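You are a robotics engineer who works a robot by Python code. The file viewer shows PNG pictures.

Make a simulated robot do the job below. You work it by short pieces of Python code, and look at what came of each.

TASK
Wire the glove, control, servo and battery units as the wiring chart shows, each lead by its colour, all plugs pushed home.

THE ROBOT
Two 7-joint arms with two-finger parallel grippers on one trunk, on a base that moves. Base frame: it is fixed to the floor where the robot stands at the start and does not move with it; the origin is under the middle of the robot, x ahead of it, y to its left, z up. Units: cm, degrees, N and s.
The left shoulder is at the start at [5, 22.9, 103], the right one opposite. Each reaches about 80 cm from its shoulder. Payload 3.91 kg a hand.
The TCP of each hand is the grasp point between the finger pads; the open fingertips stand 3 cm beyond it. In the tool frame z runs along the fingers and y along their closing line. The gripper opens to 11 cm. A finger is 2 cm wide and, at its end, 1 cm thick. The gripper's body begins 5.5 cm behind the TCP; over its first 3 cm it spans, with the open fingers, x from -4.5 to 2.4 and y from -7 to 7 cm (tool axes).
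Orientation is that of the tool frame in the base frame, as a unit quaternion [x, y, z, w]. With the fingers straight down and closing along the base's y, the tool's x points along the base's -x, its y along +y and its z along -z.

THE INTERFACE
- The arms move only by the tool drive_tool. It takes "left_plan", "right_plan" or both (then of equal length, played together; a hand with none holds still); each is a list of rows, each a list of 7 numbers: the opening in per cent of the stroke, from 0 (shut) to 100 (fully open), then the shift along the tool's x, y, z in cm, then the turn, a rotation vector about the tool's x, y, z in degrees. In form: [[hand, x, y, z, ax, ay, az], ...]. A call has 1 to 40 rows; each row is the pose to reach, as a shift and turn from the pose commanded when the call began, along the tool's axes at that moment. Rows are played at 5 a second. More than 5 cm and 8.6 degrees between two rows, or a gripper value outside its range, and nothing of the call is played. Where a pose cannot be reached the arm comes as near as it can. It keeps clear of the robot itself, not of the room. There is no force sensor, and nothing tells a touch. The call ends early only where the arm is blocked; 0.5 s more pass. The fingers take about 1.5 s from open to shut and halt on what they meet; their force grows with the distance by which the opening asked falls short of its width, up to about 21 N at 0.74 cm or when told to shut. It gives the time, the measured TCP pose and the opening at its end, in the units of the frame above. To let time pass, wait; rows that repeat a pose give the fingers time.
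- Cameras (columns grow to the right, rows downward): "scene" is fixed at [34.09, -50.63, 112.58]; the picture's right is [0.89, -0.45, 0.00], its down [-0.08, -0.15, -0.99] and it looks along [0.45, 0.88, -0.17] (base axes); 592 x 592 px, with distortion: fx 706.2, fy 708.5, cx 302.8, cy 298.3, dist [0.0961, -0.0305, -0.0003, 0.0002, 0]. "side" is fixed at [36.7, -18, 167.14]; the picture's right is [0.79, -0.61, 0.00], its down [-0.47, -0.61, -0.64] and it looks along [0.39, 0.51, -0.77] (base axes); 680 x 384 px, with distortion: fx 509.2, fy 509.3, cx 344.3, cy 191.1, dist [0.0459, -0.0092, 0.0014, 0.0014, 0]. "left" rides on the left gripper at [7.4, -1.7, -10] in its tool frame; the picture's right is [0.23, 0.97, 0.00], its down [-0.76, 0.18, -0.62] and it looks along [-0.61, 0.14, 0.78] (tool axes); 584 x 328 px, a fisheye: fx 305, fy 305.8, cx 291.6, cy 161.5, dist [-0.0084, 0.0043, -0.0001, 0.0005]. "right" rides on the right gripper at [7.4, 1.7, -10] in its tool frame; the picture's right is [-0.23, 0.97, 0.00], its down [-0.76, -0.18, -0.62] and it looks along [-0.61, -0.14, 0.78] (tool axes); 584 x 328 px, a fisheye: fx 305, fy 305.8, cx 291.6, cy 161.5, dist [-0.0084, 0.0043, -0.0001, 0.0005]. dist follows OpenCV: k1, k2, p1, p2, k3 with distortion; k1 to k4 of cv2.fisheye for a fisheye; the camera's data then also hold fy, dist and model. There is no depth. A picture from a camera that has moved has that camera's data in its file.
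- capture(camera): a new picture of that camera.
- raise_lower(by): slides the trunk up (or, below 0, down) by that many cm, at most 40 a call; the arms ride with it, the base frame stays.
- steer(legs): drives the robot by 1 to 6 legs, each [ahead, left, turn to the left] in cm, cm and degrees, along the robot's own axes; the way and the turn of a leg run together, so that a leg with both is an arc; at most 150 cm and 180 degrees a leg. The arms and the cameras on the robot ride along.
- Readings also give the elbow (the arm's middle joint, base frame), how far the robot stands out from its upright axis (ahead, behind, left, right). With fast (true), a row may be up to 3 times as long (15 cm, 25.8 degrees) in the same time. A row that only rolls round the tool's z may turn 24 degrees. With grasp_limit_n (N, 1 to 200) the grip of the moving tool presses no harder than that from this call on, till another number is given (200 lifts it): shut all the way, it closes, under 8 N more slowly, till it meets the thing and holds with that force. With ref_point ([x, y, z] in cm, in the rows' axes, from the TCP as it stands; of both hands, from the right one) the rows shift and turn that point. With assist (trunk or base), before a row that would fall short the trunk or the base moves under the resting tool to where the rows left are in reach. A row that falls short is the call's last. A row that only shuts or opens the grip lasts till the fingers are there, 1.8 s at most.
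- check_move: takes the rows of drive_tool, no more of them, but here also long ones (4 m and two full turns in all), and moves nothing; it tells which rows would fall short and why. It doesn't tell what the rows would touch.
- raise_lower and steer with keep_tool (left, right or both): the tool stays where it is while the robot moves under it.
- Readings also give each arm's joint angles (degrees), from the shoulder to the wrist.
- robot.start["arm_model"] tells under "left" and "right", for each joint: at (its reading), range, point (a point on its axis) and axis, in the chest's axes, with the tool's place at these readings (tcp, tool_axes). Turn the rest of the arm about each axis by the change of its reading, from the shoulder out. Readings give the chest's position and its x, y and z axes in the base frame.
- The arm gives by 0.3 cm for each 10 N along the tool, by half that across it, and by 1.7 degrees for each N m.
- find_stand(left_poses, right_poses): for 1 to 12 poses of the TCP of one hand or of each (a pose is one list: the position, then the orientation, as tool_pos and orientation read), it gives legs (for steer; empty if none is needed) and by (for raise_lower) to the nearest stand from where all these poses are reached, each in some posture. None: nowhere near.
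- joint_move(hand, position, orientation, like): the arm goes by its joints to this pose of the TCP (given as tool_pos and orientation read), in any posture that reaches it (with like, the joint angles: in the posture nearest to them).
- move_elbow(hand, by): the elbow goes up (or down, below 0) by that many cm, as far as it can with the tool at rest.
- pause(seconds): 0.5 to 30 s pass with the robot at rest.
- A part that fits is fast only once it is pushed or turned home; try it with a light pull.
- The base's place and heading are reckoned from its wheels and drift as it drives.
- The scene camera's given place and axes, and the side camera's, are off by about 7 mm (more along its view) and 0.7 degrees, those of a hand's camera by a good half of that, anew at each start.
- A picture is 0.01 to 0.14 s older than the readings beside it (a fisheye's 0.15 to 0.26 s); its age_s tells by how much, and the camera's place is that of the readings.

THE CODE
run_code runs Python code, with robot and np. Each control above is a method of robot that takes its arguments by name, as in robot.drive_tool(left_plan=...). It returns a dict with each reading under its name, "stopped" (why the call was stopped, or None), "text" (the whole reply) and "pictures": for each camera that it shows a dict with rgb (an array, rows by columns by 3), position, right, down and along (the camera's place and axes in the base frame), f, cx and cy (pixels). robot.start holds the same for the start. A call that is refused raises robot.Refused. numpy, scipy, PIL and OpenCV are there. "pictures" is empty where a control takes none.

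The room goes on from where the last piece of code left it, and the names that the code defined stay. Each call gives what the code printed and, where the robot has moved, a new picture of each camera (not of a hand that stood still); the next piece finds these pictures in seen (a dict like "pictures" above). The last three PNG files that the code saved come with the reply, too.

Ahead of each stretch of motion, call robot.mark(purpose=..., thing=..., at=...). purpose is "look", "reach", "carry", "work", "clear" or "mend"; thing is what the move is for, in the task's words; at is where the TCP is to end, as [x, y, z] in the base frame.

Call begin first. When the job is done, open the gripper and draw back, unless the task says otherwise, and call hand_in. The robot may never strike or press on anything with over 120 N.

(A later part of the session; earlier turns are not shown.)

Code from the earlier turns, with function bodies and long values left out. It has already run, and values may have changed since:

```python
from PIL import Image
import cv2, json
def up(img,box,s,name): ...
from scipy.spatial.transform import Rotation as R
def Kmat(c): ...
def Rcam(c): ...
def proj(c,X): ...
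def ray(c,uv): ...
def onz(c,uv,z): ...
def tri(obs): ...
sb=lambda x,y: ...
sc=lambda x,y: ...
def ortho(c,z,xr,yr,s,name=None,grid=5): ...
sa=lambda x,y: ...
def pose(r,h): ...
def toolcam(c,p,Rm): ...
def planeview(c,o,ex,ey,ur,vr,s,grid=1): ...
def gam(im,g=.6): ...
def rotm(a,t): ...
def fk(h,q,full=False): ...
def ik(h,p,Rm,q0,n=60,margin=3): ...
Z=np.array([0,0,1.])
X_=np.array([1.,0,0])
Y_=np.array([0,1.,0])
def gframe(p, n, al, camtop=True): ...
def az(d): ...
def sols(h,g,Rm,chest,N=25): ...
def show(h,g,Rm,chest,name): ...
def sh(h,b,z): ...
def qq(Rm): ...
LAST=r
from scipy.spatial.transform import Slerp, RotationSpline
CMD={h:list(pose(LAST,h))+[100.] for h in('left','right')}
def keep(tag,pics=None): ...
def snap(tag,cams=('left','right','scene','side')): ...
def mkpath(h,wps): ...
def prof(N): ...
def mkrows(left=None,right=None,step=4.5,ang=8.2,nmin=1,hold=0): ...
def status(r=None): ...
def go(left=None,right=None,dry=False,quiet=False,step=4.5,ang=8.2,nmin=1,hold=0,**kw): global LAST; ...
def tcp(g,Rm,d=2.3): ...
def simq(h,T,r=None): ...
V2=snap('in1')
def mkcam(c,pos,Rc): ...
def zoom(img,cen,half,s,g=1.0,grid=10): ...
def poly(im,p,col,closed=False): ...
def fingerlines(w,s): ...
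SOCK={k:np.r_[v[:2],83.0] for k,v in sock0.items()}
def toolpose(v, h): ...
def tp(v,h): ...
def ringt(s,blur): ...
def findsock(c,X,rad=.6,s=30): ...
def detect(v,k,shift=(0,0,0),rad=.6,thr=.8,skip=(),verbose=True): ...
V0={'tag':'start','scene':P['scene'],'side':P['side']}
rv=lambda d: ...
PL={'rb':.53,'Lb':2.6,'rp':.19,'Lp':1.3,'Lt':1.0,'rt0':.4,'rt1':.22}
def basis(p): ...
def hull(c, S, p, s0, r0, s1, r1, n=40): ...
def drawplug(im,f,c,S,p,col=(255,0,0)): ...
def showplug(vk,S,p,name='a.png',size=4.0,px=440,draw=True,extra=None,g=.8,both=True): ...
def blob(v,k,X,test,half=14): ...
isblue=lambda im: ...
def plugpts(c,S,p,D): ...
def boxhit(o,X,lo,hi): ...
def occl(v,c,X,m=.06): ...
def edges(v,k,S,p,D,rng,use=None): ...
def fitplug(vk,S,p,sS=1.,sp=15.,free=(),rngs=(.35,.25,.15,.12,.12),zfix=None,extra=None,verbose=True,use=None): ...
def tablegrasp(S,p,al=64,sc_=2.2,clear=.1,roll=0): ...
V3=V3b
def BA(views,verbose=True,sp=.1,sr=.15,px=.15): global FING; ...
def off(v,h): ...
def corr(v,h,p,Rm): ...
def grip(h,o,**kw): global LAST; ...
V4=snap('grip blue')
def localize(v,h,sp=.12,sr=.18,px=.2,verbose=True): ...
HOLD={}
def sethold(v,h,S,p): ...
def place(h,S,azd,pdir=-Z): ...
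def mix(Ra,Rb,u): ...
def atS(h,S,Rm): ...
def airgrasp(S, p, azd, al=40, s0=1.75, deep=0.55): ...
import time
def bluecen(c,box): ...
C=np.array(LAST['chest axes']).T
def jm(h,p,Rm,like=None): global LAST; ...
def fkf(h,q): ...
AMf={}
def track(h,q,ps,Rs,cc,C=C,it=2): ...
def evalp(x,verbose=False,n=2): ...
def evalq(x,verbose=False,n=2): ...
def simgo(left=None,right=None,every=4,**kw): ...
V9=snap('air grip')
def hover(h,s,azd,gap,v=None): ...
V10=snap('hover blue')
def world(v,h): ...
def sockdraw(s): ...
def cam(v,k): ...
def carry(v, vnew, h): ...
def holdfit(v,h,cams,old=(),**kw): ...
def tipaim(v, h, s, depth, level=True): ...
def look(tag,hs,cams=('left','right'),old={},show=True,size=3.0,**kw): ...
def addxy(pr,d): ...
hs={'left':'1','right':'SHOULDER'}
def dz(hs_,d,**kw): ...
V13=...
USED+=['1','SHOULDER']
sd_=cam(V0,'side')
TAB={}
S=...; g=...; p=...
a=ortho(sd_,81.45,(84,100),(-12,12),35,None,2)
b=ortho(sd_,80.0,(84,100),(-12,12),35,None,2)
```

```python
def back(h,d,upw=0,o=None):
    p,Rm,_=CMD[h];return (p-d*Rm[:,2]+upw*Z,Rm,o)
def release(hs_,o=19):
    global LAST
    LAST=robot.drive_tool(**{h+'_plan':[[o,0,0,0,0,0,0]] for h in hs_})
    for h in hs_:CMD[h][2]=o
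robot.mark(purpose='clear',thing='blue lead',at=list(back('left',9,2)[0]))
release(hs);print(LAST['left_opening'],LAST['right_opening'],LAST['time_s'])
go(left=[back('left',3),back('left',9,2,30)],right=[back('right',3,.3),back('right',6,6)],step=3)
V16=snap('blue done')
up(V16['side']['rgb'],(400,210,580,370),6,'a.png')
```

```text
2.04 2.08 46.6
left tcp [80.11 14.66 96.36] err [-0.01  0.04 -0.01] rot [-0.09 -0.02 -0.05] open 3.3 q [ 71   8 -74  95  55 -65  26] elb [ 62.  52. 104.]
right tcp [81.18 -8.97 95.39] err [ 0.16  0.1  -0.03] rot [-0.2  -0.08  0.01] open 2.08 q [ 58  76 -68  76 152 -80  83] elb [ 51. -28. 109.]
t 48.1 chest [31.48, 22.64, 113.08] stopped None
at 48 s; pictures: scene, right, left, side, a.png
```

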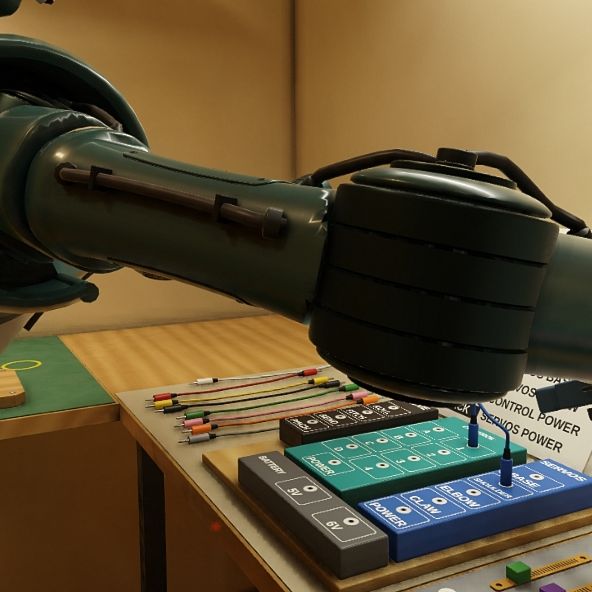

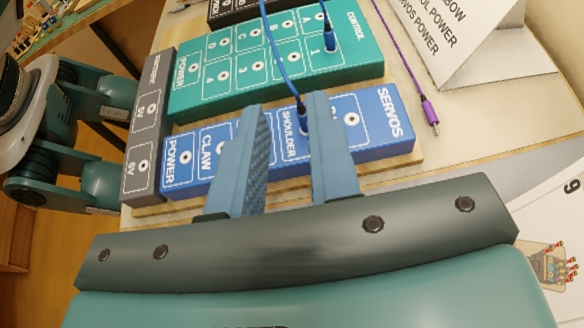

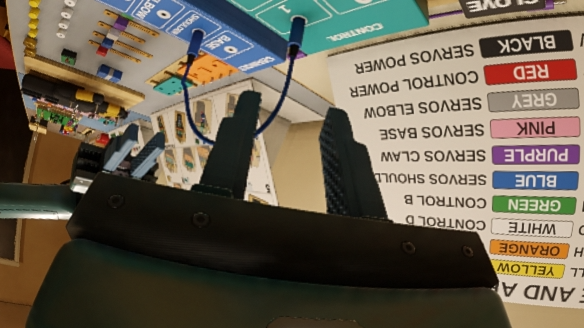

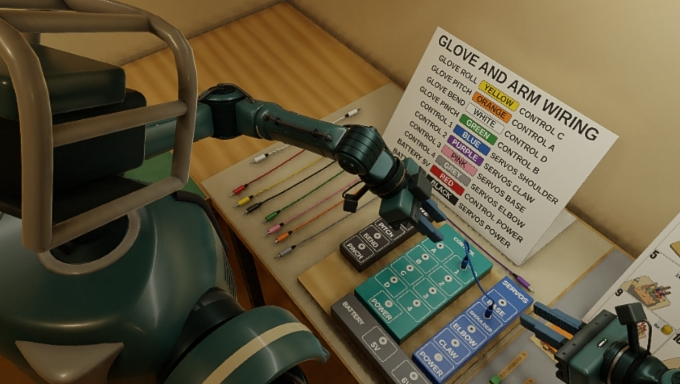

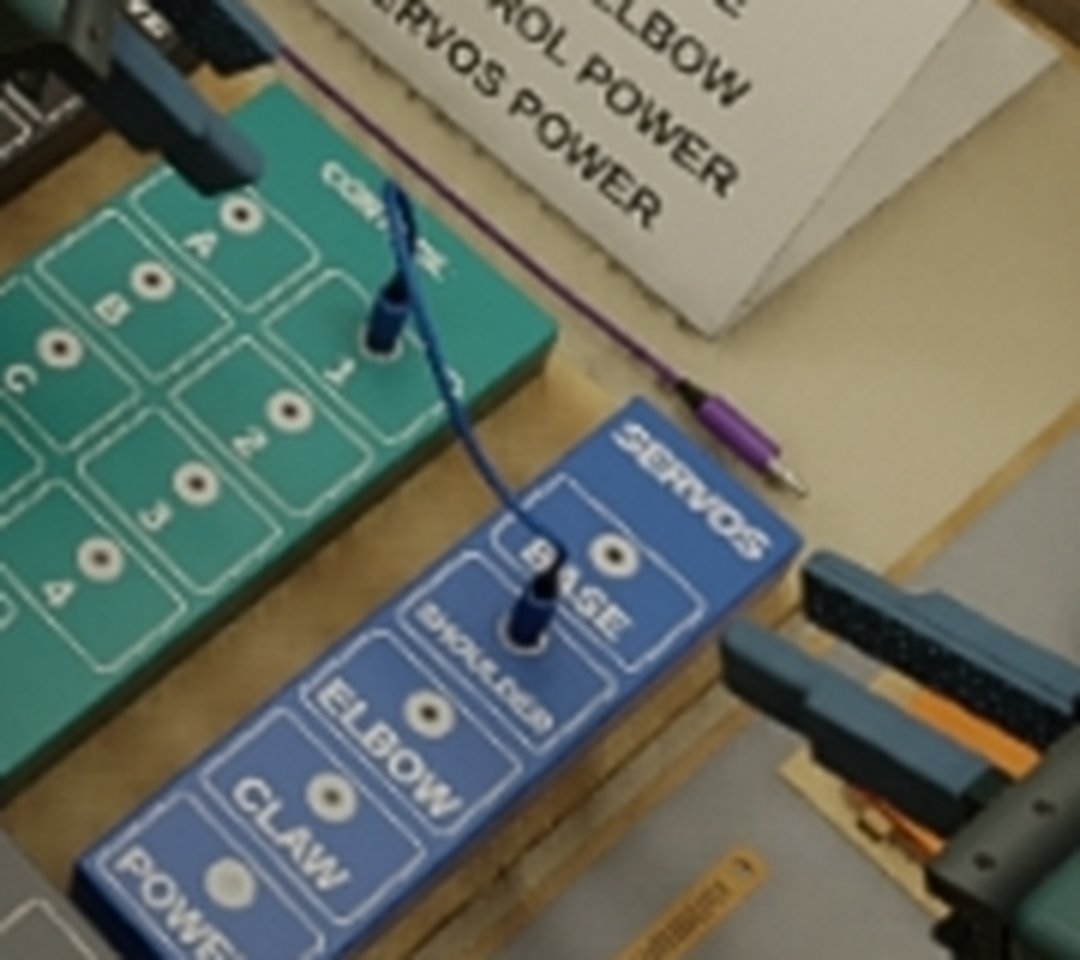

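```python
LEADS={'blue':('1','SHOULDER'),'purple':('2','CLAW'),'pink':('3','BASE'),'grey':('4','ELBOW'),'orange':('A','PITCH'),'green':('B','PINCH'),'yellow':('C','ROLL'),'white':('D','BEND'),'black':('SP','6V'),'red':('CP','5V')}
DONE=['blue']
def arch(a,b):
    A=SOCK[a]+3.6*Z;B=SOCK[b]+3.6*Z;d=np.linalg.norm(A-B);u=np.linspace(0,1,40)[:,None]
    for k in np.arange(5,20,.1):
        c=(1-u)**3*A+3*(1-u)**2*u*(A+k*Z)+3*(1-u)*u*u*(B+k*Z)+u**3*B
        if np.linalg.norm(np.diff(c,axis=0),axis=1).sum()>22.1:break
    return c
def gridpts(o,a,b,n,m):
    U,V=np.meshgrid(np.linspace(0,1,n),np.linspace(0,1,m));return np.array(o)+U.reshape(-1,1)*np.array(a)+V.reshape(-1,1)*np.array(b)
def obstacles():
    O={'chart':gridpts((95.5,3.3,80),(-.9,41.7,0),(15.2,.3,26.4),43,31),'chart2':gridpts((96,-10,80),(.9,-42,0),(15.2,.3,26.4),22,16),
    'units':np.vstack([gridpts((69.6,20.7,83.95),(20,.4,0),(-.1,6,0),21,7),gridpts((65.9,5.2,83.95),(24,.5,0),(-.2,12,0),25,13),gridpts((66.2,-4,83.95),(24,.5,0),(-.1,6,0),25,7),gridpts((60.6,-4.3,83.95),(5.2,.1,0),(-.4,21.5,0),6,22)]),
    'stuff':gridpts((58,-7,83),(36,0,0),(0,-40,0),19,21),'sidestuff':gridpts((15,62,90),(30,0,0),(0,22,0),10,8),'sidetable':gridpts((0,56,80),(57,0,0),(0,50,0),20,17),'table':gridpts((57,27.5,79.97),(45,0,0),(0,70,0),23,36)}
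    for l in DONE:
        a,b=LEADS[l];O[l]=np.vstack([arch(a,b)]+[SOCK[s]+np.array([[.5*np.cos(t),.5*np.sin(t),z] for t in np.arange(8)*np.pi/4 for z in(.3,1.5,2.6)]) for s in(a,b)])
    return O
def boxd(Y,lo,hi):
    q=np.maximum(np.array(lo)-Y,Y-np.array(hi));return np.linalg.norm(np.maximum(q,0),axis=1)+np.minimum(q.max(1),0)
def segd(X,a,b):
    t=np.clip((X-a)@(b-a)/max(1e-9,(b-a)@(b-a)),0,1);return np.linalg.norm(X-a-t[:,None]*(b-a),axis=1)
def parts(h,p,Rm,o,el,shp,X):
    Y=(X-p)@Rm;Ya=Y.copy();Ya[:,1]=np.abs(Y[:,1]);w=max(o*.11,1.0)/2;cy=-1.65 if h=='left' else 1.95;wr=p-19*Rm[:,2]
    return {'finger':np.minimum(boxd(Ya,(-1,w,.4),(1,w+1,3)),boxd(Ya,(-1,w,-5.5),(1,w+1.5,.4))),'palm':np.minimum(boxd(Y,(-2.4,-5.6,-11),(2.4,5.6,-5.5)),boxd(Y,(-4.6,-2.5,-11),(0,2.5,-5.8))),
    'cam':boxd(Y,(6.3,cy-1.5,-13),(10,cy+1.5,-9.2)),'wrist':segd(X,p-13*Rm[:,2],wr)-4,'forearm':segd(X,wr,el)-4.5,'elbow':np.minimum(np.linalg.norm(X-el,axis=1)-7.5,segd(X,el,shp)-5.5)}
def bodypts(h,p,Rm,o,el):
    cy=-1.65 if h=='left' else 1.95;w=max(o*.11,1.0)/2+1.3
    L=[[x,y,z] for x in(-1,1) for y in(-w,w) for z in(3,0,-3)]+[[x,y,z] for x in(-2.4,2.4) for y in(-5.6,-2,2,5.6) for z in(-5.5,-11)]+[[-4.6,y,z] for y in(-2.5,2.5) for z in(-6,-11)]+[[x,cy+y,z] for x in(6.3,10) for y in(-1.5,1.5) for z in(-9.2,-13)]
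    wr=p-19*Rm[:,2];cs=np.array([wr+u*(el-wr) for u in np.linspace(0,1,6)])
    return np.vstack([p+np.array(L)@Rm.T,cs]),np.r_[np.zeros(len(L)),np.full(6,4.5)]
def simgo(left=None,right=None,every=0,thr=2.5,T=None,state=None,quiet=False,**kw):
    if T is None: rows,T=mkrows(left,right,**kw)
    cc=np.array([31.5,22.7,TRUNK]);O=obstacles();St={};n=len(list(T.values())[0][0]);u=np.linspace(0,n-1,2*(n-1)+1);endq={}
    for h in('left','right'):
        q0=state[h] if state else LAST[h+'_joint angles'];shp=C@np.array([5,22.9 if h=='left' else -22.9,0])+cc
        if h in T:
            p,r,o=T[h];pp_=np.array([np.interp(u,np.arange(n),p[:,i]) for i in range(3)]).T;M=Slerp(np.arange(n),r)(u).as_matrix();oo=np.interp(u,np.arange(n),o)
        else: pp_=np.tile(CMD[h][0],(len(u),1));M=np.tile(CMD[h][1],(len(u),1,1));oo=np.full(len(u),CMD[h][2])
        Q,E,EL=track(h,q0,pp_,M,cc,C,it=3);St[h]=(pp_,M,oo,EL,shp);endq[h]=Q[-1]
        if h not in T: continue
        rg=AMf[h]['rg'];mg=np.minimum(Q-rg[:,0],rg[:,1]-Q).min(0);worst={}
        for i in range(len(u)):
            for on,X in O.items():
                if np.linalg.norm(X-pp_[i],axis=1).min()>60: continue
                for pn,d in parts(h,pp_[i],M[i],oo[i],EL[i],shp,X).items():
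                    if d.min()<worst.get((pn,on),(thr,))[0]:worst[(pn,on)]=(round(float(d.min()),1),round(u[i],1))
        print(h,n-1,'rows; margins',mg.round(),'maxerr %.2f'%E.max(),'end',Q[-1].round(),EL[-1].round(),'\n     near:',{a+'/'+b:(v[0],float(v[1])) for (a,b),v in worst.items()})
        if every:
            for i in range(0,len(u),2*every):print('   ',pp_[i].round(),Q[i].round(),EL[i].round())
    dm=(99,0)
    for i in range(len(u)):
        for a,b in(('left','right'),('right','left')):
            X,rad=bodypts(a,*[St[a][k][i] for k in range(4)]);d=min((x-rad).min() for x in parts(b,*[St[b][k][i] for k in range(4)],St[b][4],X).values())
            dm=min(dm,(round(float(d),1),float(u[i])))
    print('     hand-hand',dm);return endq
TRUNK=113.
c=cam(V16,'left');im=V16['left']['rgb'].copy();poly(im,proj(c,arch('1','SHOULDER')),(255,0,0));Image.fromarray(cv2.resize(im[:220,100:400],None,fx=3,fy=3)).save('a.png')
for h in('left','right'):detect(V16,h,verbose=False,skip=USED);localize(V16,h)
S,p,_=fitplug([(V10,'right'),(V13,'right'),(V16,'right'),(V0,'side')],TAB['purple'][0],TAB['purple'][1],zfix=80.47);TAB['purple']=(S,p)
pg,Rg=tablegrasp(S,p,al=70,sc_=2.33);print(pg)
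R0=CMD['right'][1]
wr=[(np.array([90.5,-6,96.]),mix(R0,Rg,.45),19),(pg+np.array([0,-.5,8]),mix(R0,Rg,.95),18),(pg+np.array([0,.5,3.]),Rg,18)]
RW=gframe(-Z,az(-70),40,False)
wl=[(airgrasp((80.5,22,91),-Z,-70)[0]-7*az(-70)+Z,RW,36)]
simgo(left=wl,right=wr,every=3)
```

```text
left loc n 2 d [-0.01 -0.02  0.   -0.01 -0.02 -0.02] rms 0.02 act-cmd [0.   0.02 0.01] [-0.06 -0.05 -0.09]
right loc n 11 d [-0.   -0.06 -0.14  0.03 -0.01 -0.03] rms 0.05 act-cmd [ 0.19 -0.   -0.21] [-0.09 -0.05  0.09]
S [93.49 -0.72 80.47] p [0.005, -1.0, 0.0] sd [0.01 0.01 0.02 0.37 0.17] n [50, 50, 50, 52] med 0.2 {}
[93.48  1.69 83.23]
left 13 rows; margins [ 98.  31.  73.  39.  80.  49. 146.] maxerr 0.00 end [ 68.  34. -68. 105.  84. -64. -13.] [ 56.  65. 104.] 
     near: {}
    [80. 15. 96.] [ 72.   8. -74.  95.  55. -66.  26.] [ 62.  52. 104.]
    [80. 18. 96.] [ 71.  14. -73.  99.  60. -64.  19.] [ 61.  55. 104.]
    [79. 22. 96.] [ 70.  21. -72. 102.  67. -63.   9.] [ 60.  59. 104.]
    [78. 26. 96.] [ 69.  28. -70. 104.  75. -63.  -1.] [ 58.  62. 104.]
    [78. 30. 96.] [ 68.  34. -68. 105.  83. -64. -12.] [ 56.  65. 104.]
right 13 rows; margins [81. 51. 50. 56. 12. 21. 42.] maxerr 0.00 end [ 84.  28. -97.  58.  75. -91. 130.] [ 69.  -8. 110.] 
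     near: {'finger/units': (1.4, 13.0), 'finger/chart': (2.0, 13.0), 'palm/chart': (2.1, 13.0)}
    [81. -9. 95.] [ 58.  77. -68.  76. 152. -80.  83.] [ 51. -28. 109.]
    [87. -8. 96.] [ 72.  66. -70.  70. 128. -83.  97.] [ 57. -25. 109.]
    [91. -6. 96.] [ 83.  55. -78.  67. 105. -87. 109.] [ 62. -21. 111.]
    [93. -1. 94.] [ 89.  42. -87.  65.  88. -91. 121.] [ 66. -15. 112.]
    [93.  2. 88.] [ 86.  29. -96.  60.  77. -93. 129.] [ 69.  -9. 111.]
     hand-hand (16.5, 0.0)
at 48 s; pictures: a.png
```

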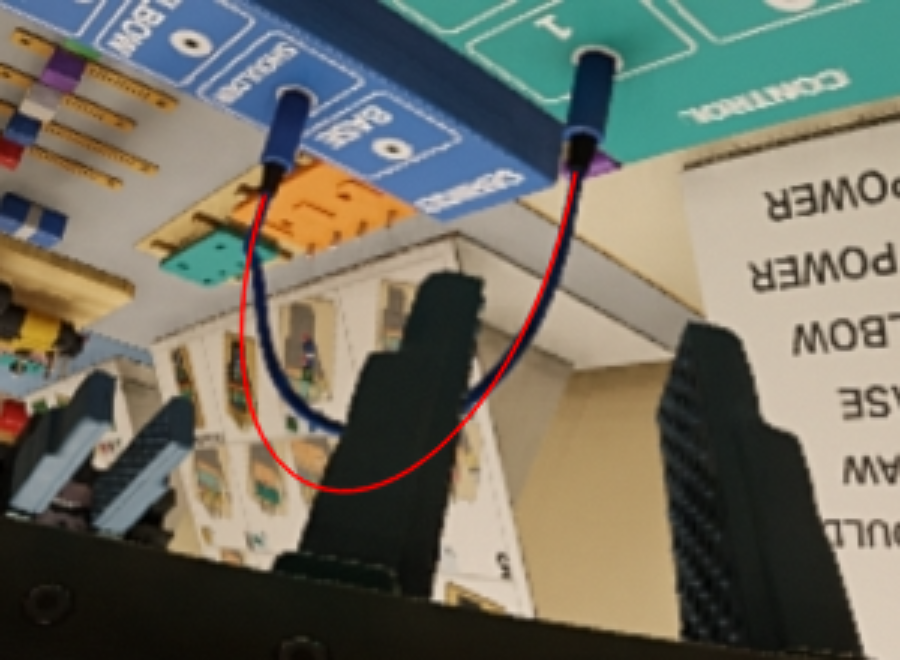

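```python
robot.mark(purpose='reach',thing='purple lead',at=list(pg))
go(left=wl,right=wr,step=3.5)
V17=snap('pre purple')
for h in('left','right'):detect(V17,h,verbose=False,skip=USED);localize(V17,h)
S,p,_=fitplug([(V17,'right')],*TAB['purple'],zfix=80.47)
showplug([(V17,'right'),(V17,'side')],S,p,size=5)
```

```text
left tcp [77.54 29.8  95.55] err [-0.03 -0.26 -0.08] rot [ 0.13 -0.1  -0.1 ] open 3.96 q [ 67  34 -67 105  83 -65 -14] elb [ 56.  65. 103.]
right tcp [93.6   1.98 86.32] err [ 0.12 -0.21  0.09] rot [-0.03  0.04 -0.03] open 2.08 q [ 85  27 -99  58  76 -91 129] elb [ 69.  -8. 110.]
t 51.5 chest [31.48, 22.65, 113.06] stopped None
left loc n 15 d [ 0.02  0.03 -0.05 -0.06 -0.05  0.2 ] rms 0.11 act-cmd [-0.08 -0.14 -0.1 ] [ 0.02 -0.22  0.07]
right loc n 5 d [ 0.02  0.02 -0.01 -0.04  0.03 -0.04] rms 0.05 act-cmd [ 0.1  -0.21  0.07] [-0.05  0.09 -0.08]
S [93.52 -0.78 80.47] p [0.014, -1.0, -0.001] sd [0.01 0.02 0.02 0.33 0.17] n [52] med 0.23 {}
at 51 s; pictures: scene, right, left, side, a.png
```

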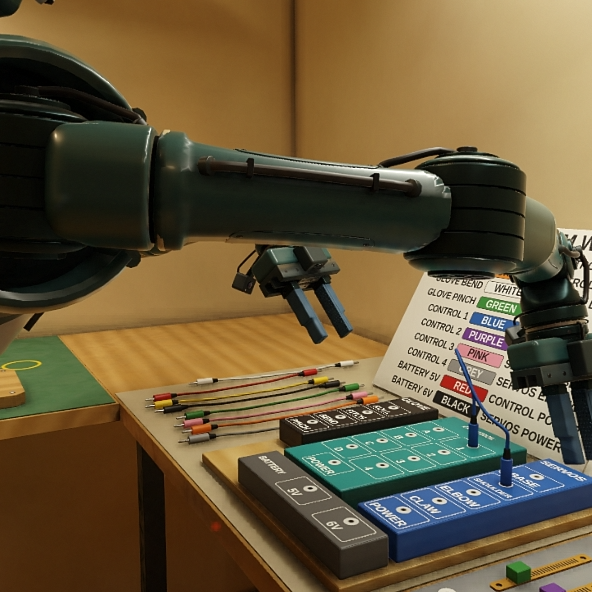

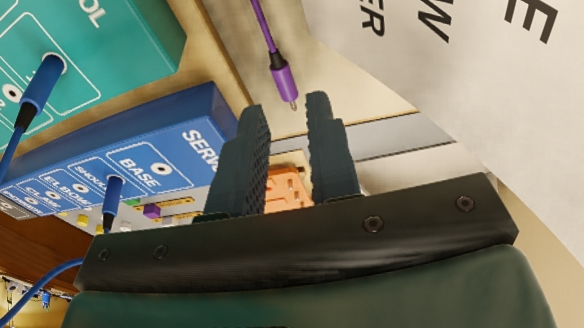

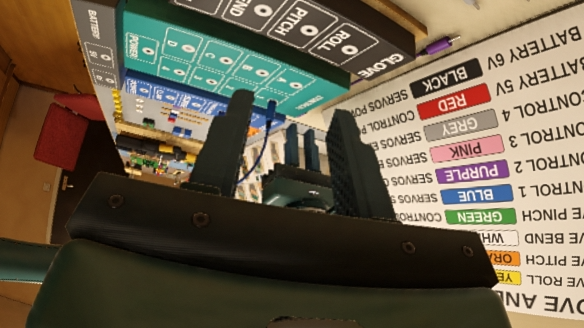

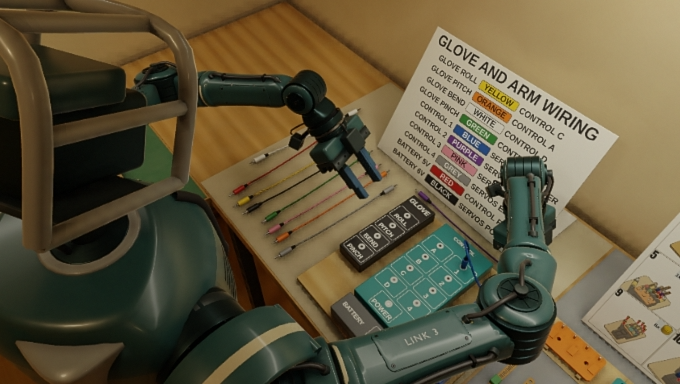

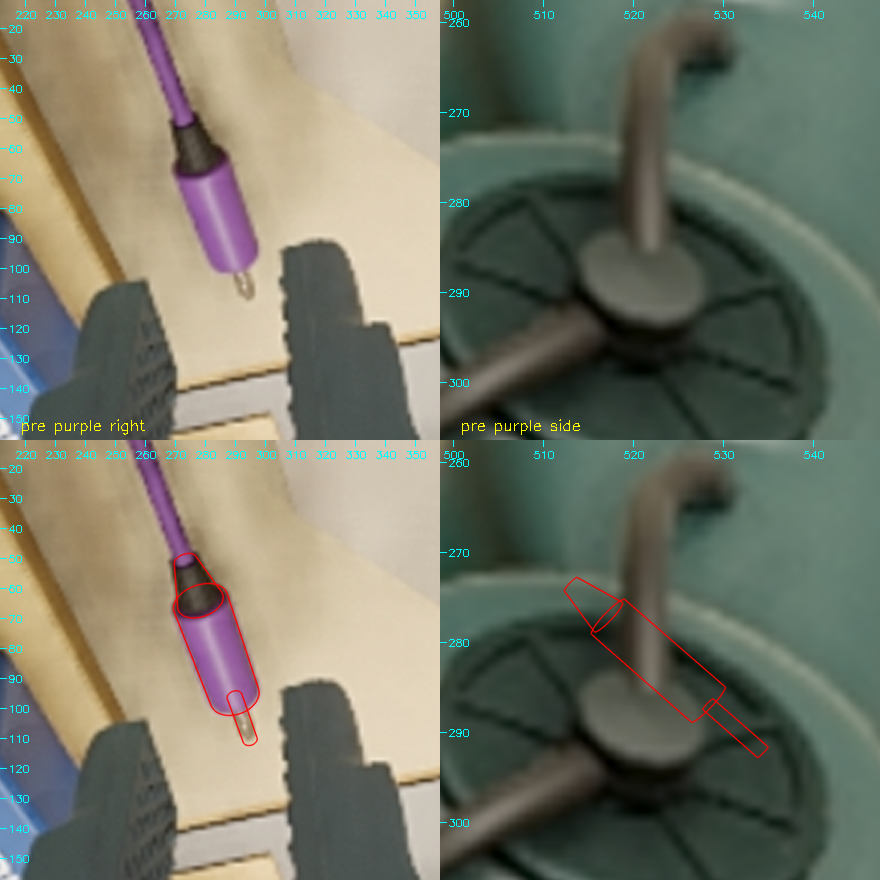

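```python
def pick(v,h,S,p,**kw):
    pg,Rg=tablegrasp(S,p,**kw);pc,Rc_=corr(v,h,pg,Rg)
    go(**{h:[(pc,Rc_,None)]},step=1.5,quiet=True);grip(h,0)
    w=snap('grip',(h,));detect(w,h,verbose=False,skip=USED);localize(w,h)
    t,Rm=tp(w,h);St=Rm.T@(np.r_[S[:2],80.48]-t);pt=Rm.T@np.r_[p[:2],0];St[1]=0;pt[1]=0;HOLD[h]=(St,pt/np.linalg.norm(pt))
    print('open',LAST[h+'_opening'],'hold',HOLD[h],'corner z %.2f'%(t+Rm@[1,0,3])[2]);return w
V18=pick(V17,'right',S,p,al=70,sc_=2.33)
def mkrows(left=None,right=None,step=4.5,ang=8.2,nmin=1,hold=0,smooth=0):
    F={h:mkpath(h,w) for h,w in(('left',left),('right',right)) if w}
    for N in range(max(nmin,int(smooth)+2 if smooth else 1),41):
        ok=True;T={}
        for h,f in F.items():
            if smooth:
                uu=np.clip((np.arange(N+1)[:,None]-np.linspace(0,smooth,13)[None])/(N-smooth),0,1)
                p=np.array([f(x)[0].mean(0) for x in uu]);_,r,o=f(uu.mean(1))
            else: p,r,o=f(prof(N))
            T[h]=(p,r,o)
            if np.linalg.norm(np.diff(p,axis=0),axis=1).max()>step or np.degrees((r[1:]*r[:-1].inv()).magnitude()).max()>ang: ok=False
        if ok:break
    assert ok,'too long'
    rows={}
    for h,(p,r,o) in T.items():
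        p0,R0,_=CMD[h]
        rr=np.c_[o,(p-p0)@R0,np.degrees((R.from_matrix(R0).inv()*r).as_rotvec())][1:].tolist()
        rows[h+'_plan']=rr+[rr[-1]]*hold
    return rows,T
def go(left=None,right=None,dry=False,quiet=False,step=4.5,ang=8.2,nmin=1,hold=0,smooth=0,**kw):
    global LAST
    rows,T=mkrows(left,right,step,ang,nmin,hold,smooth)
    c=robot.check_move(**rows);n=len(list(rows.values())[0])
    if dry or 'every row is in reach' not in c['text']:
        print(n,'rows;',c['text'])
        if not dry: raise RuntimeError('not in reach')
        return T
    r=robot.drive_tool(**rows,**kw); LAST=r
    for h,(p,rr,o) in T.items(): CMD[h]=[p[-1],rr[-1].as_matrix(),float(o[-1])]
    if r['stopped']: print('STOPPED',r['text']);raise RuntimeError('stopped')
    if not quiet: status()
    return r
def Spath(h,pts,RT):
    R0=CMD[h][1];return [(atS(h,S,mix(R0,RT,u)),mix(R0,RT,u),0) for S,u in pts]
pT,RT=place('right',(82,17,109),90)
wr=Spath('right',[((93.2,0,84),0),((92.6,9,91),.45),((92.4,20,95),.9),((92.4,25.8,97.5),1),((92.4,26,104),1),((89.5,23.5,108.3),1),((82,17,109),1)],RT)
simgo(right=wr,every=4,step=3,smooth=4.35)
```

```text
right loc n 4 d [ 0.05 -0.04  0.05 -0.    0.02 -0.05] rms 0.05 act-cmd [ 0.2  -0.07 -0.01] [-0.02  0.26 -0.16]
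open 0.98 hold (array([-1.48,  0.  ,  3.39]), array([-0.94,  0.  ,  0.34])) corner z 79.99
right 29 rows; margins [82. 50. 46. 46. 31. 25. 42.] maxerr 0.00 end [ 71.  57. -55.  98. 133. -60. 129.] [ 60. -22. 108.] 
     near: {'finger/chart': (1.5, 0.0), 'palm/chart': (0.8, 0.0), 'finger/units': (1.2, 2.0)}
    [93.  2. 83.] [  83.   27. -101.   57.   76.  -87.  129.] [ 69.  -8. 109.]
    [93.  3. 87.] [ 86.  29. -98.  61.  80. -90. 130.] [ 69.  -9. 111.]
    [93.  7. 93.] [ 87.  36. -88.  66.  92. -86. 127.] [ 68. -12. 112.]
    [93. 10. 95.] [ 82.  39. -78.  67. 105. -79. 123.] [ 67. -14. 110.]
    [92. 15. 97.] [ 74.  39. -68.  67. 118. -70. 116.] [ 66. -14. 107.]
    [ 92.  22. 101.] [ 69.  33. -60.  66. 128. -62. 112.] [ 67. -11. 104.]
    [ 89.  20. 110.] [ 75.  41. -59.  80. 128. -62. 125.] [ 66. -15. 108.]
    [ 82.  15. 112.] [ 71.  56. -55.  97. 133. -60. 129.] [ 61. -21. 108.]
     hand-hand (11.4, 21.0)
at 53 s; pictures: scene, right, side
```

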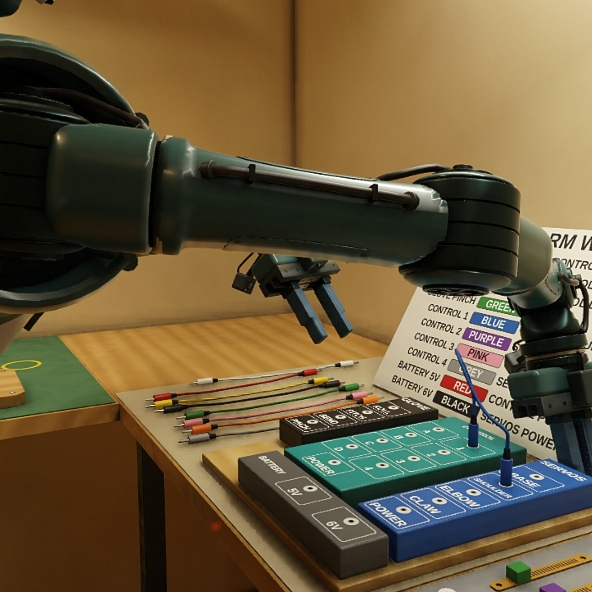

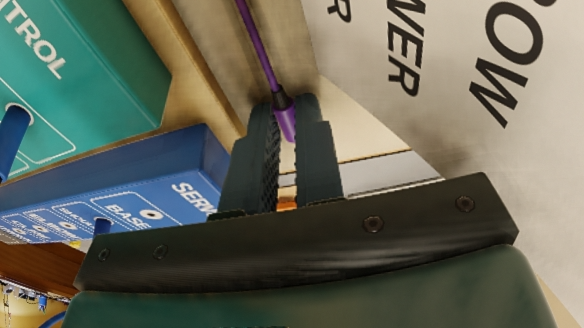

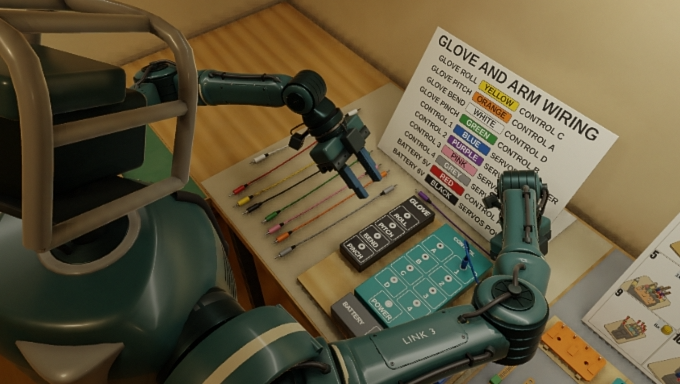

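```python
wr=Spath('right',[((93.1,0,84),0),((92.5,9,91),.45),((92.4,20,95),.9),((92.4,25.8,97.5),1),((92.4,26,105),1),((89.5,23.5,108.5),1),((82,17,109),1)],RT)
robot.mark(purpose='carry',thing='purple lead',at=list(pT))
go(right=wr,step=3,smooth=4.35)
def hangsnap(tag,h,n=3,cams=None):
    o='left' if h=='right' else 'right';vs=[snap(tag+str(i),cams or(o,'side','scene')) for i in range(n)];return vs
Sg=np.array([82,20.2,90.75])
vs=hangsnap('hp','right')
showplug([(v,k) for v in vs for k in('left',)],Sg,-Z,'a.png',size=6,both=False)
showplug([(v,k) for v in vs for k in('side',)],Sg,-Z,'b.png',size=6,both=False)
```

```text
left tcp [77.54 29.8  95.55] err [-0.03 -0.26 -0.08] rot [ 0.13 -0.1  -0.1 ] open 3.96 q [ 68  34 -68 105  83 -64 -13] elb [ 56.  65. 104.]
right tcp [ 82.2   14.29 111.45] err [ 0.2  -0.03 -0.1 ] rot [ 0.21 -0.03  0.18] open 0.97 q [ 70  56 -54  98 133 -61 129] elb [ 61. -22. 108.]
t 58.9 chest [31.46, 22.69, 112.99] stopped None
at 59 s; pictures: scene, right, side, a.png, b.png
```

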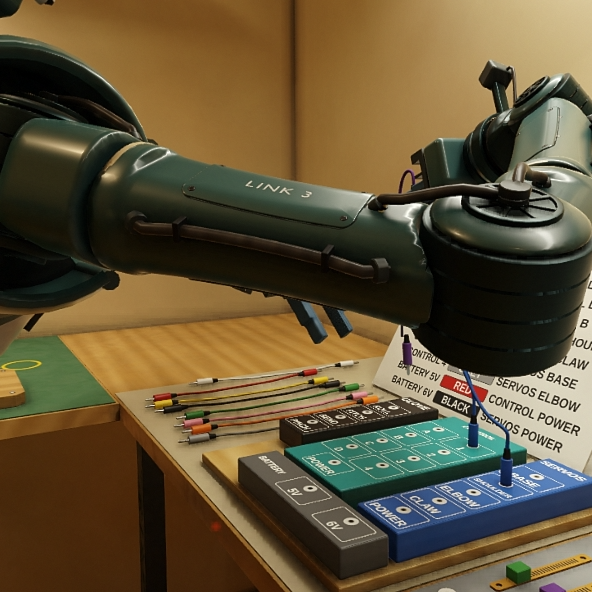

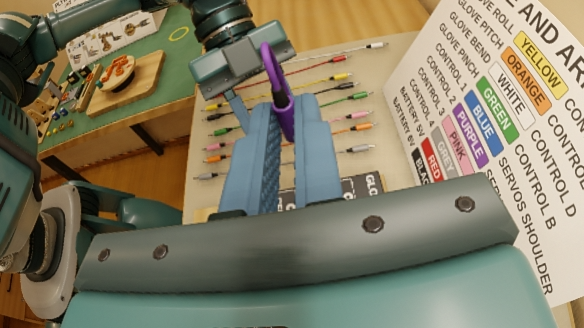

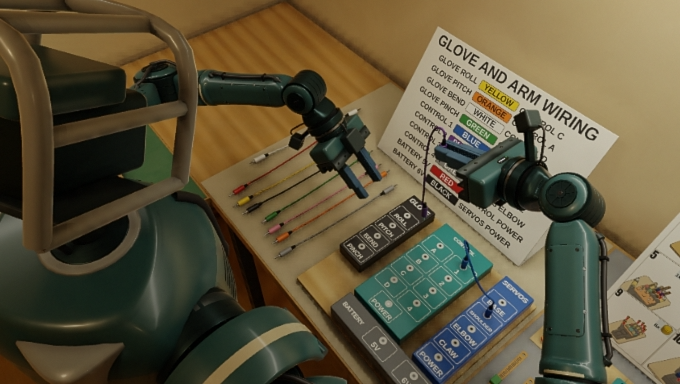

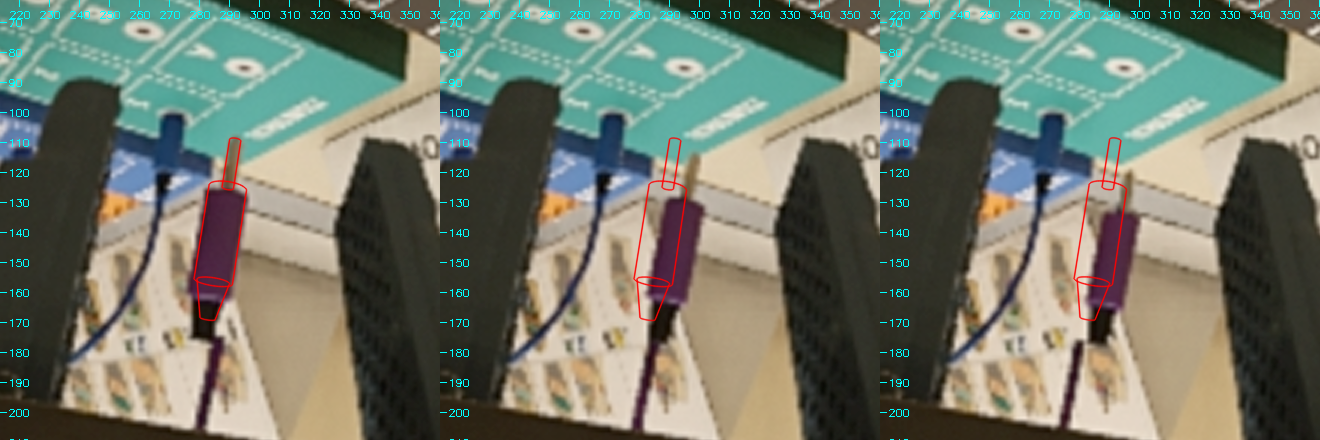

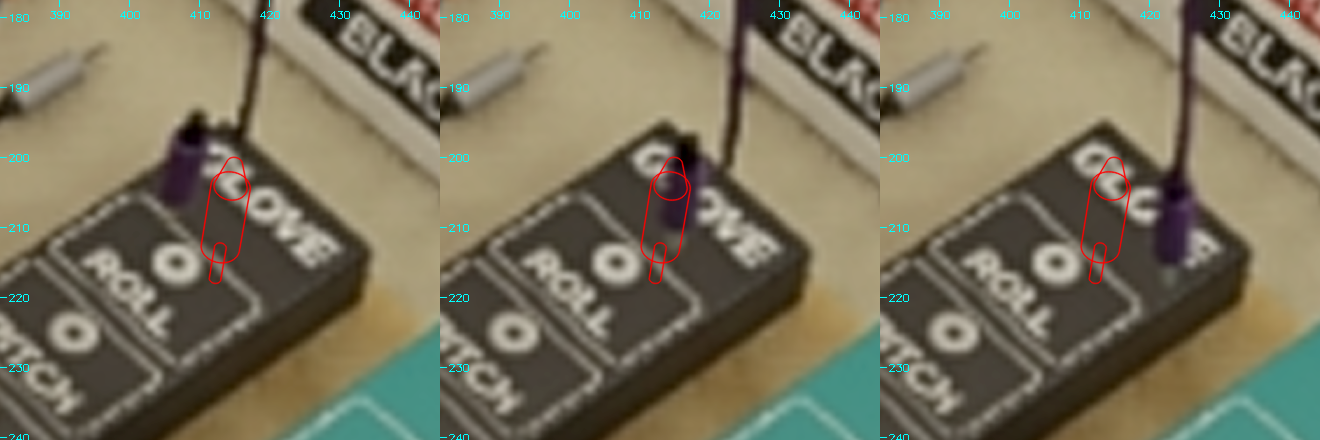

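```python
def wait(s):
    global LAST
    LAST=robot.pause(seconds=s)
def series(tag,h,S,n=4,dt=.2,cams=('side',),rngs=(.7,.5,.3,.2,.12)):
    out=[];vs=[]
    for i in range(n):
        vs.append(snap(tag+str(i),(h,)+tuple(cams)));time.sleep(dt)
    for v in vs:
        detect(v,h,verbose=False,skip=USED);localize(v,h,verbose=False)
        S,p,_=fitplug([(v,k) for k in(h,)+tuple(cams)],S,-Z,sp=3,rngs=rngs);out.append(S)
    out=np.array(out);print('mean',out.mean(0),'range',np.ptp(out,axis=0));return vs,out.mean(0)
wait(9)
vs,Sh=series('hp','left',np.array([82.2,20.4,91.2]),cams=('side','scene'))
showplug([(v,'left') for v in vs[:3]],Sh,-Z,'a.png',size=4,both=False)
showplug([(v,'side') for v in vs[:3]],Sh,-Z,'b.png',size=4,both=False)
print(LAST['time_s'])
```

```text
S [81.9  20.06 91.09] p [0.009, 0.029, -1.0] sd [0.01 0.02 0.01 0.6  0.41] n [52, 51, 52] med 0.21 {}
S [81.9  20.06 91.09] p [0.009, 0.027, -1.0] sd [0.01 0.02 0.01 0.61 0.41] n [52, 50, 52] med 0.21 {}
S [81.9  20.06 91.09] p [0.008, 0.029, -1.0] sd [0.01 0.02 0.01 0.61 0.41] n [52, 51, 52] med 0.2 {}
S [81.9  20.06 91.09] p [0.009, 0.028, -1.0] sd [0.01 0.02 0.01 0.6  0.41] n [52, 51, 52] med 0.19 {}
mean [81.9  20.06 91.09] range [0. 0. 0.]
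70.8
at 71 s; pictures: scene, side, a.png, b.png
```

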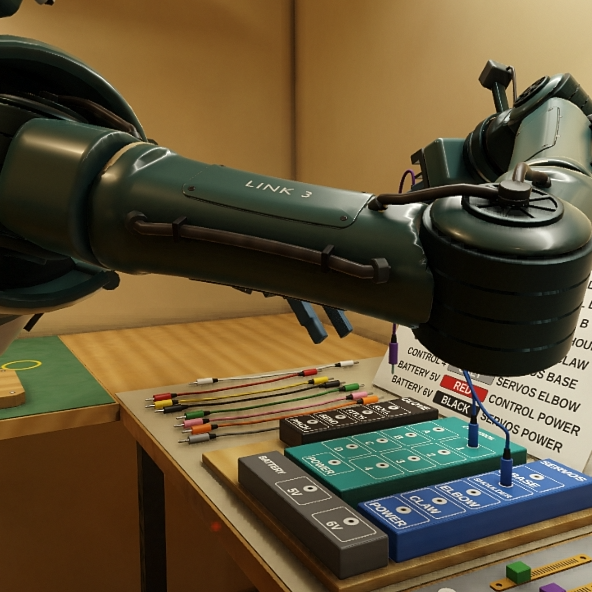

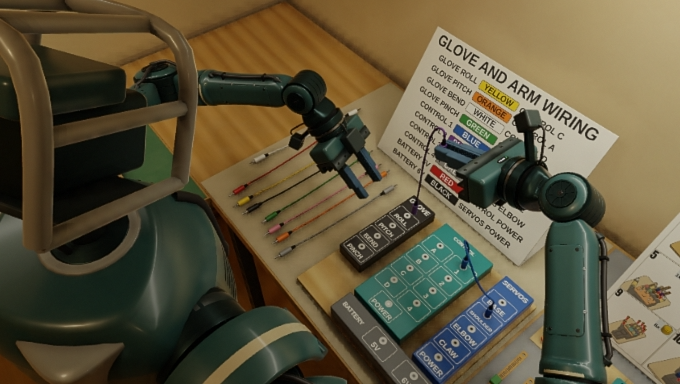

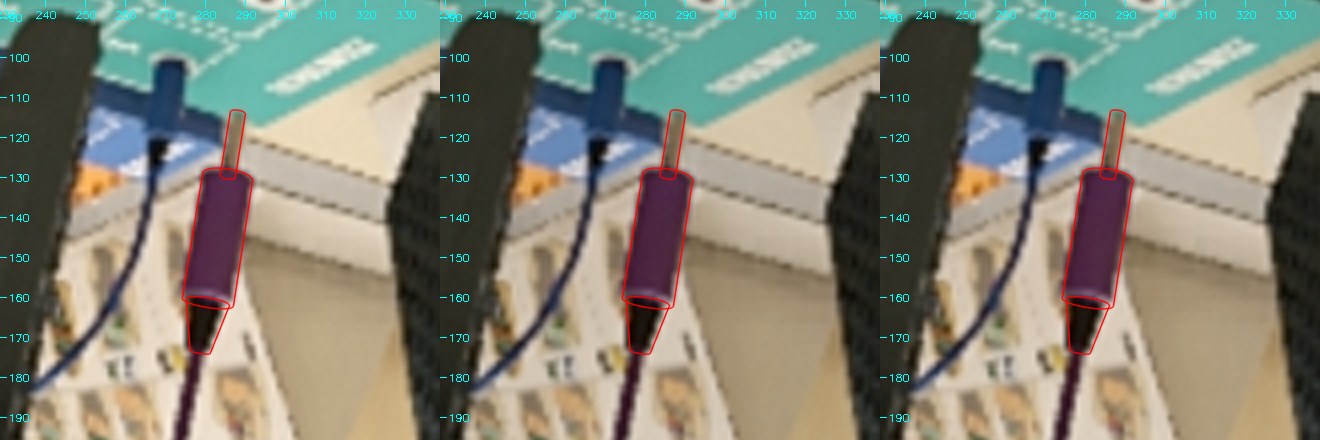

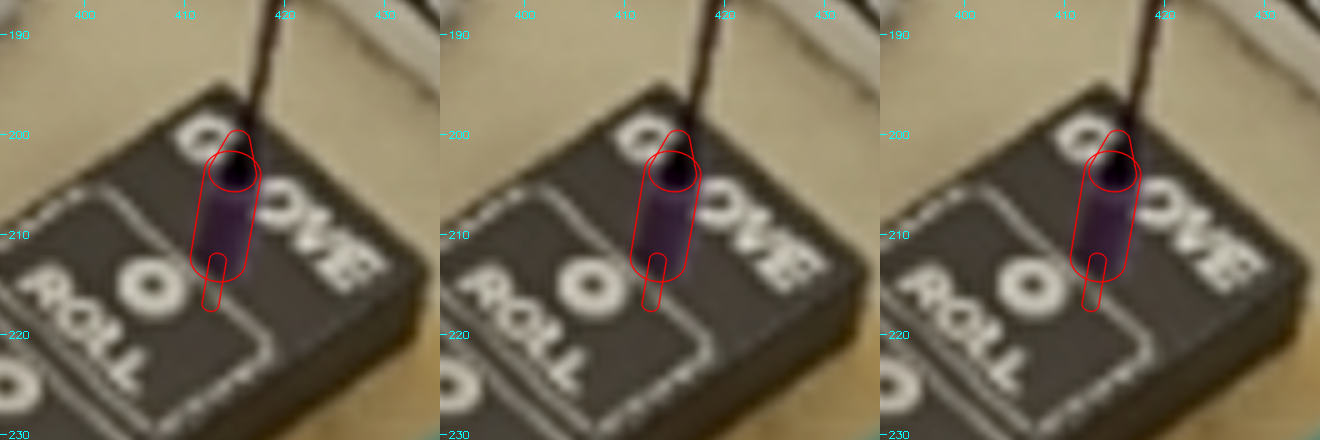

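```python
def airpick(v,h,Sh,azd,al=40,cams=('scene','side'),**kw):
    pa,Ra=airgrasp(Sh,-Z,azd,al,**kw);pc,Rc_=corr(v,h,pa,Ra)
    go(**{h:[(pc-2.5*az(azd),Rc_,36),(pc,Rc_,27)]},step=2.2,quiet=True);grip(h,0);print('open',LAST[h+'_opening'])
    w=snap('air grip')
    for g in('left','right'):detect(w,g,verbose=False,skip=USED);localize(w,g)
    t,Rm=tp(w,h);St=Rm.T@(Sh-t);St[1]=0;pt=Rm.T@-Z;pt[1]=0;HOLD[h]=(St,pt/np.linalg.norm(pt));print('expected',HOLD[h])
    S,p=holdfit(w,h,(h,)+tuple(cams),sS=.4,rngs=(.4,.3,.2,.12,.1))
    showplug([(w,k) for k in(h,'scene','side')],S,p,size=3.5);return w
robot.mark(purpose='reach',thing='purple lead, second plug',at=list(airgrasp(Sh,-Z,-70)[0]))
V19=airpick(vs[0],'left',Sh,-70,cams=('scene',))
```

```text
open 0.99
left loc n 10 d [ 0.02 -0.07 -0.05  0.01 -0.03  0.05] rms 0.07 act-cmd [-0.07 -0.14 -0.04] [ 0.12 -0.14 -0.01]
right no sockets
expected (array([1.19, 0.  , 3.86]), array([0.64, 0.  , 0.77]))
S [81.83 20.04 91.06] p [-0.02, 0.046, -0.999] sd [0.01 0.02 0.01 0.66 0.44] n [28, 34] med 0.18 {}
left hold S [ 1.22 -0.03  3.88] p [ 0.68 -0.    0.73] alpha 42.8
at 73 s; pictures: scene, left, side, a.png
```

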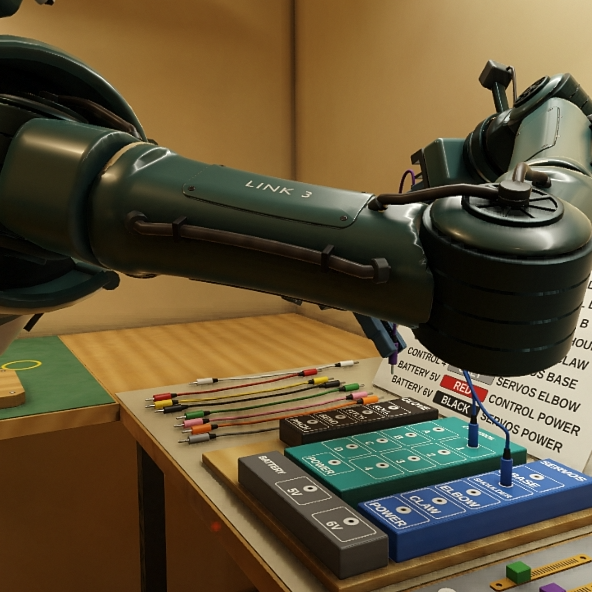

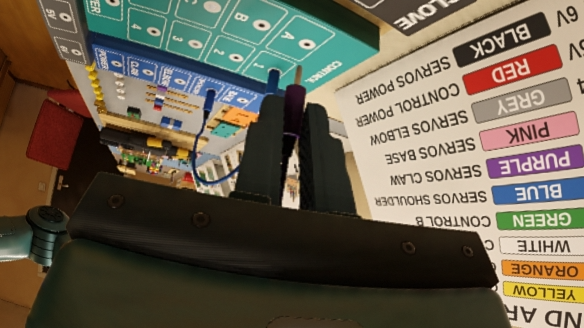

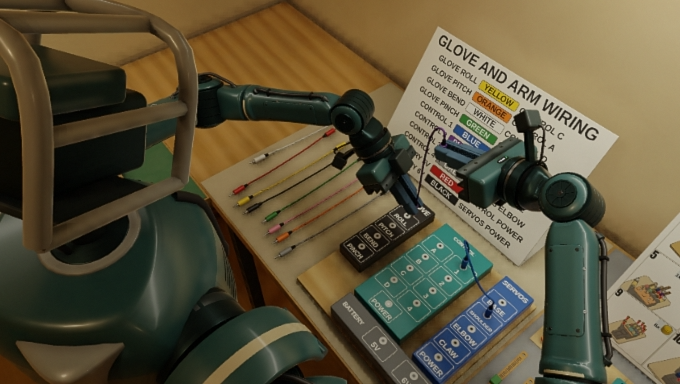

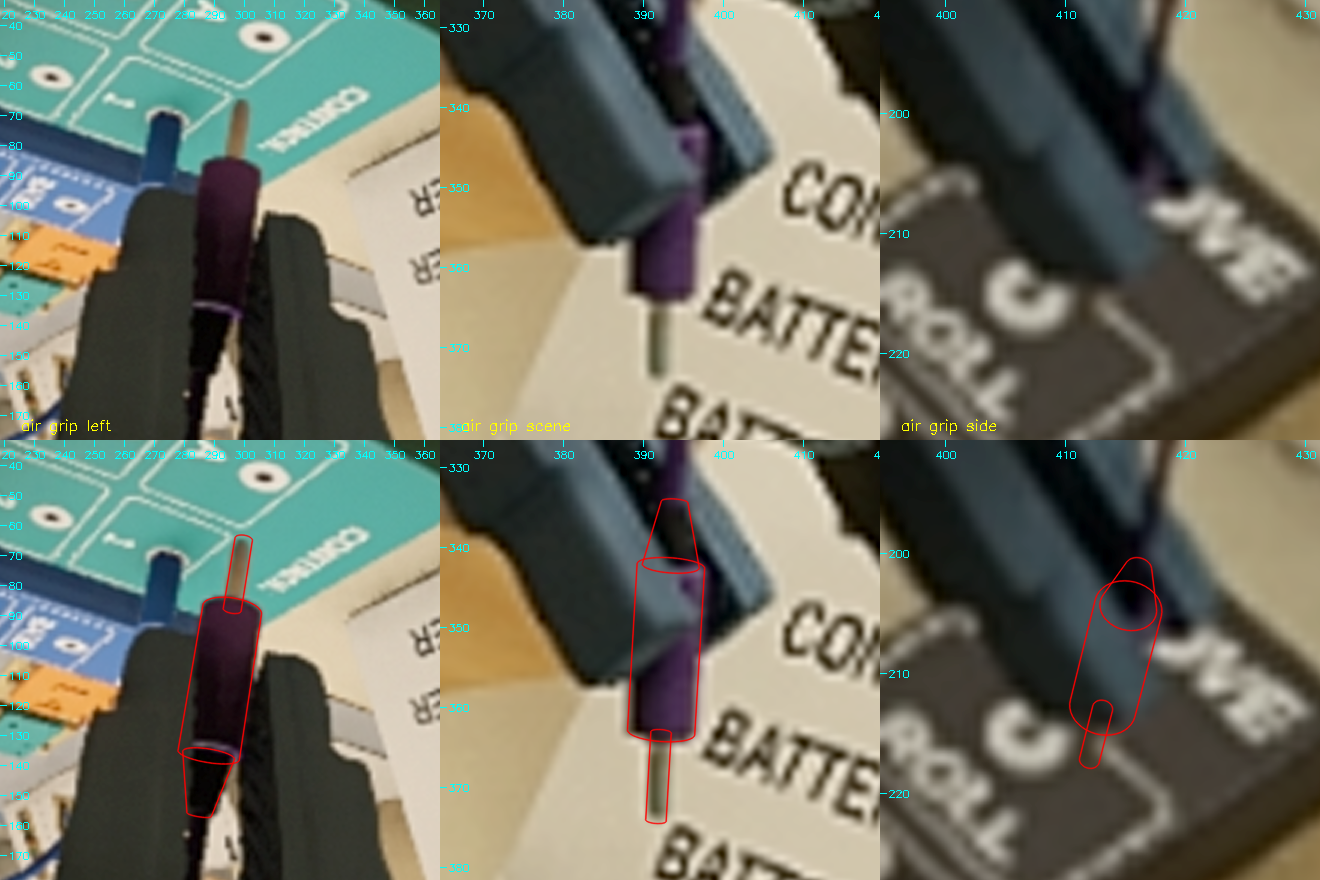

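```python
def hov(h,s,azd,gap,dp=(0,0,0)):
    p,Rm=place(h,SOCK[s]+(PL['Lp']+gap)*Z,azd);return p-np.array(dp),Rm
H0={h:HOLD[h] for h in HOLD}
pl,Rl=hov('left','2',-70,.45,(-.03,0,-.05));pr,Rr=hov('right','CLAW',90,.45,(.16,.1,-.15))
wl=[(pl+np.array([0,1.5,3.5]),Rl,0),(pl+1.2*Z,Rl,0),(pl,Rl,0)];wr=[(pr+np.array([2,5,15]),Rr,0),(pr+np.array([0,0,4]),Rr,0),(pr,Rr,0)]
simgo(left=wl,right=wr,step=3.2)
robot.mark(purpose='carry',thing='purple lead',at=list(pl))
go(left=wl,right=wr,step=3.2,hold=1)
hs={'left':'2','right':'CLAW'}
def look(tag,hs,cams=('left','right'),old={},show=True,size=3.0,sp={'left':1.5,'right':1.},**kw):
    v=snap(tag)
    for h in('left','right'):detect(v,h,verbose=False,skip=list(USED)+list(hs.values()));localize(v,h)
    for (h,s),nm in zip(hs.items(),('a.png','b.png')):
        cs=cams[h] if isinstance(cams,dict) else cams
        HOLD[h]=(HOLD[h][0],H0[h][1])
        S,p=holdfit(v,h,cs,old.get(h,()),sp=.7,**kw);print('   ',h,s,'tip-sock',S+PL['Lp']*p-SOCK[s],'shoulder gap %.2f'%(S[2]-SOCK[s][2]))
        if show: showplug([(v,k) for k in(h,'right' if h=='left' else 'left','scene')],S+.9*p,p,nm,size=size,px=400,draw=False,extra=lambda im,f,c:(sockdraw(s)(im,f,c),drawplug(im,f,c,S,p)))
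    return v
CM={'left':('left','right'),'right':('left','right')};OLD={'left':[(V19,'scene')]}
V20=look('hover',hs,CM,OLD)
```

```text
left 13 rows; margins [100.  25.  70.  54.  85.  52. 160.] maxerr 0.00 end [ 66.   2. -77.  79.  68. -54.  -6.] [ 62.  49. 101.] 
     near: {'finger/blue': (2.1, 13.0)}
right 13 rows; margins [99. 58. 86. 37.  3. 51. 43.] maxerr 0.00 end [ 33.  83. -61.  95. 160. -63.  69.] [ 47. -29. 109.] 
     near: {}
     hand-hand (8.0, 0.0)
left tcp [80.4  10.16 89.45] err [-0.02 -0.03 -0.08] rot [-0.06  0.1   0.1 ] open 0.99 q [ 66   2 -77  78  68 -54  -6] elb [ 62.  49. 101.]
right tcp [73.07 -3.63 88.65] err [0.06 0.05 0.14] rot [ 0.28 -0.09  0.13] open 0.97 q [ 30  82 -57  95 160 -64  70] elb [ 47. -29. 109.]
t 76.3 chest [31.46, 22.56, 113.14] stopped None
left loc n 5 d [ 0.09 -0.06  0.04 -0.02  0.04  0.05] rms 0.08 act-cmd [ 0.08 -0.05  0.04] [-0.08  0.19  0.12]
right loc n 8 d [ 0.08 -0.06 -0.05  0.05  0.07 -0.04] rms 0.07 act-cmd [ 0.06 -0.04  0.04] [0.33 0.01 0.14]
S [81.07  8.48 85.89] p [-0.003, -0.001, -1.0] sd [0.01 0.01 0.01 0.46 0.36] n [27, 23, 34] med 0.21 {}
left hold S [ 1.21 -0.03  3.9 ] p [ 0.68 -0.    0.73] alpha 42.8
    left 2 tip-sock [ 0.1  -0.08  0.54] shoulder gap 1.94
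S [73.04 -0.98 86.12] p [-0.001, 0.003, -1.0] sd [0.01 0.03 0.01 0.61 0.33] n [31, 13] med 0.16 {}
right hold S [-1.37 -0.03  3.4 ] p [-0.94 -0.    0.34] alpha 70.2
    right CLAW tip-sock [-0.14 -0.08  0.76] shoulder gap 2.16
at 76 s; pictures: scene, right, left, side, a.png, b.png
```

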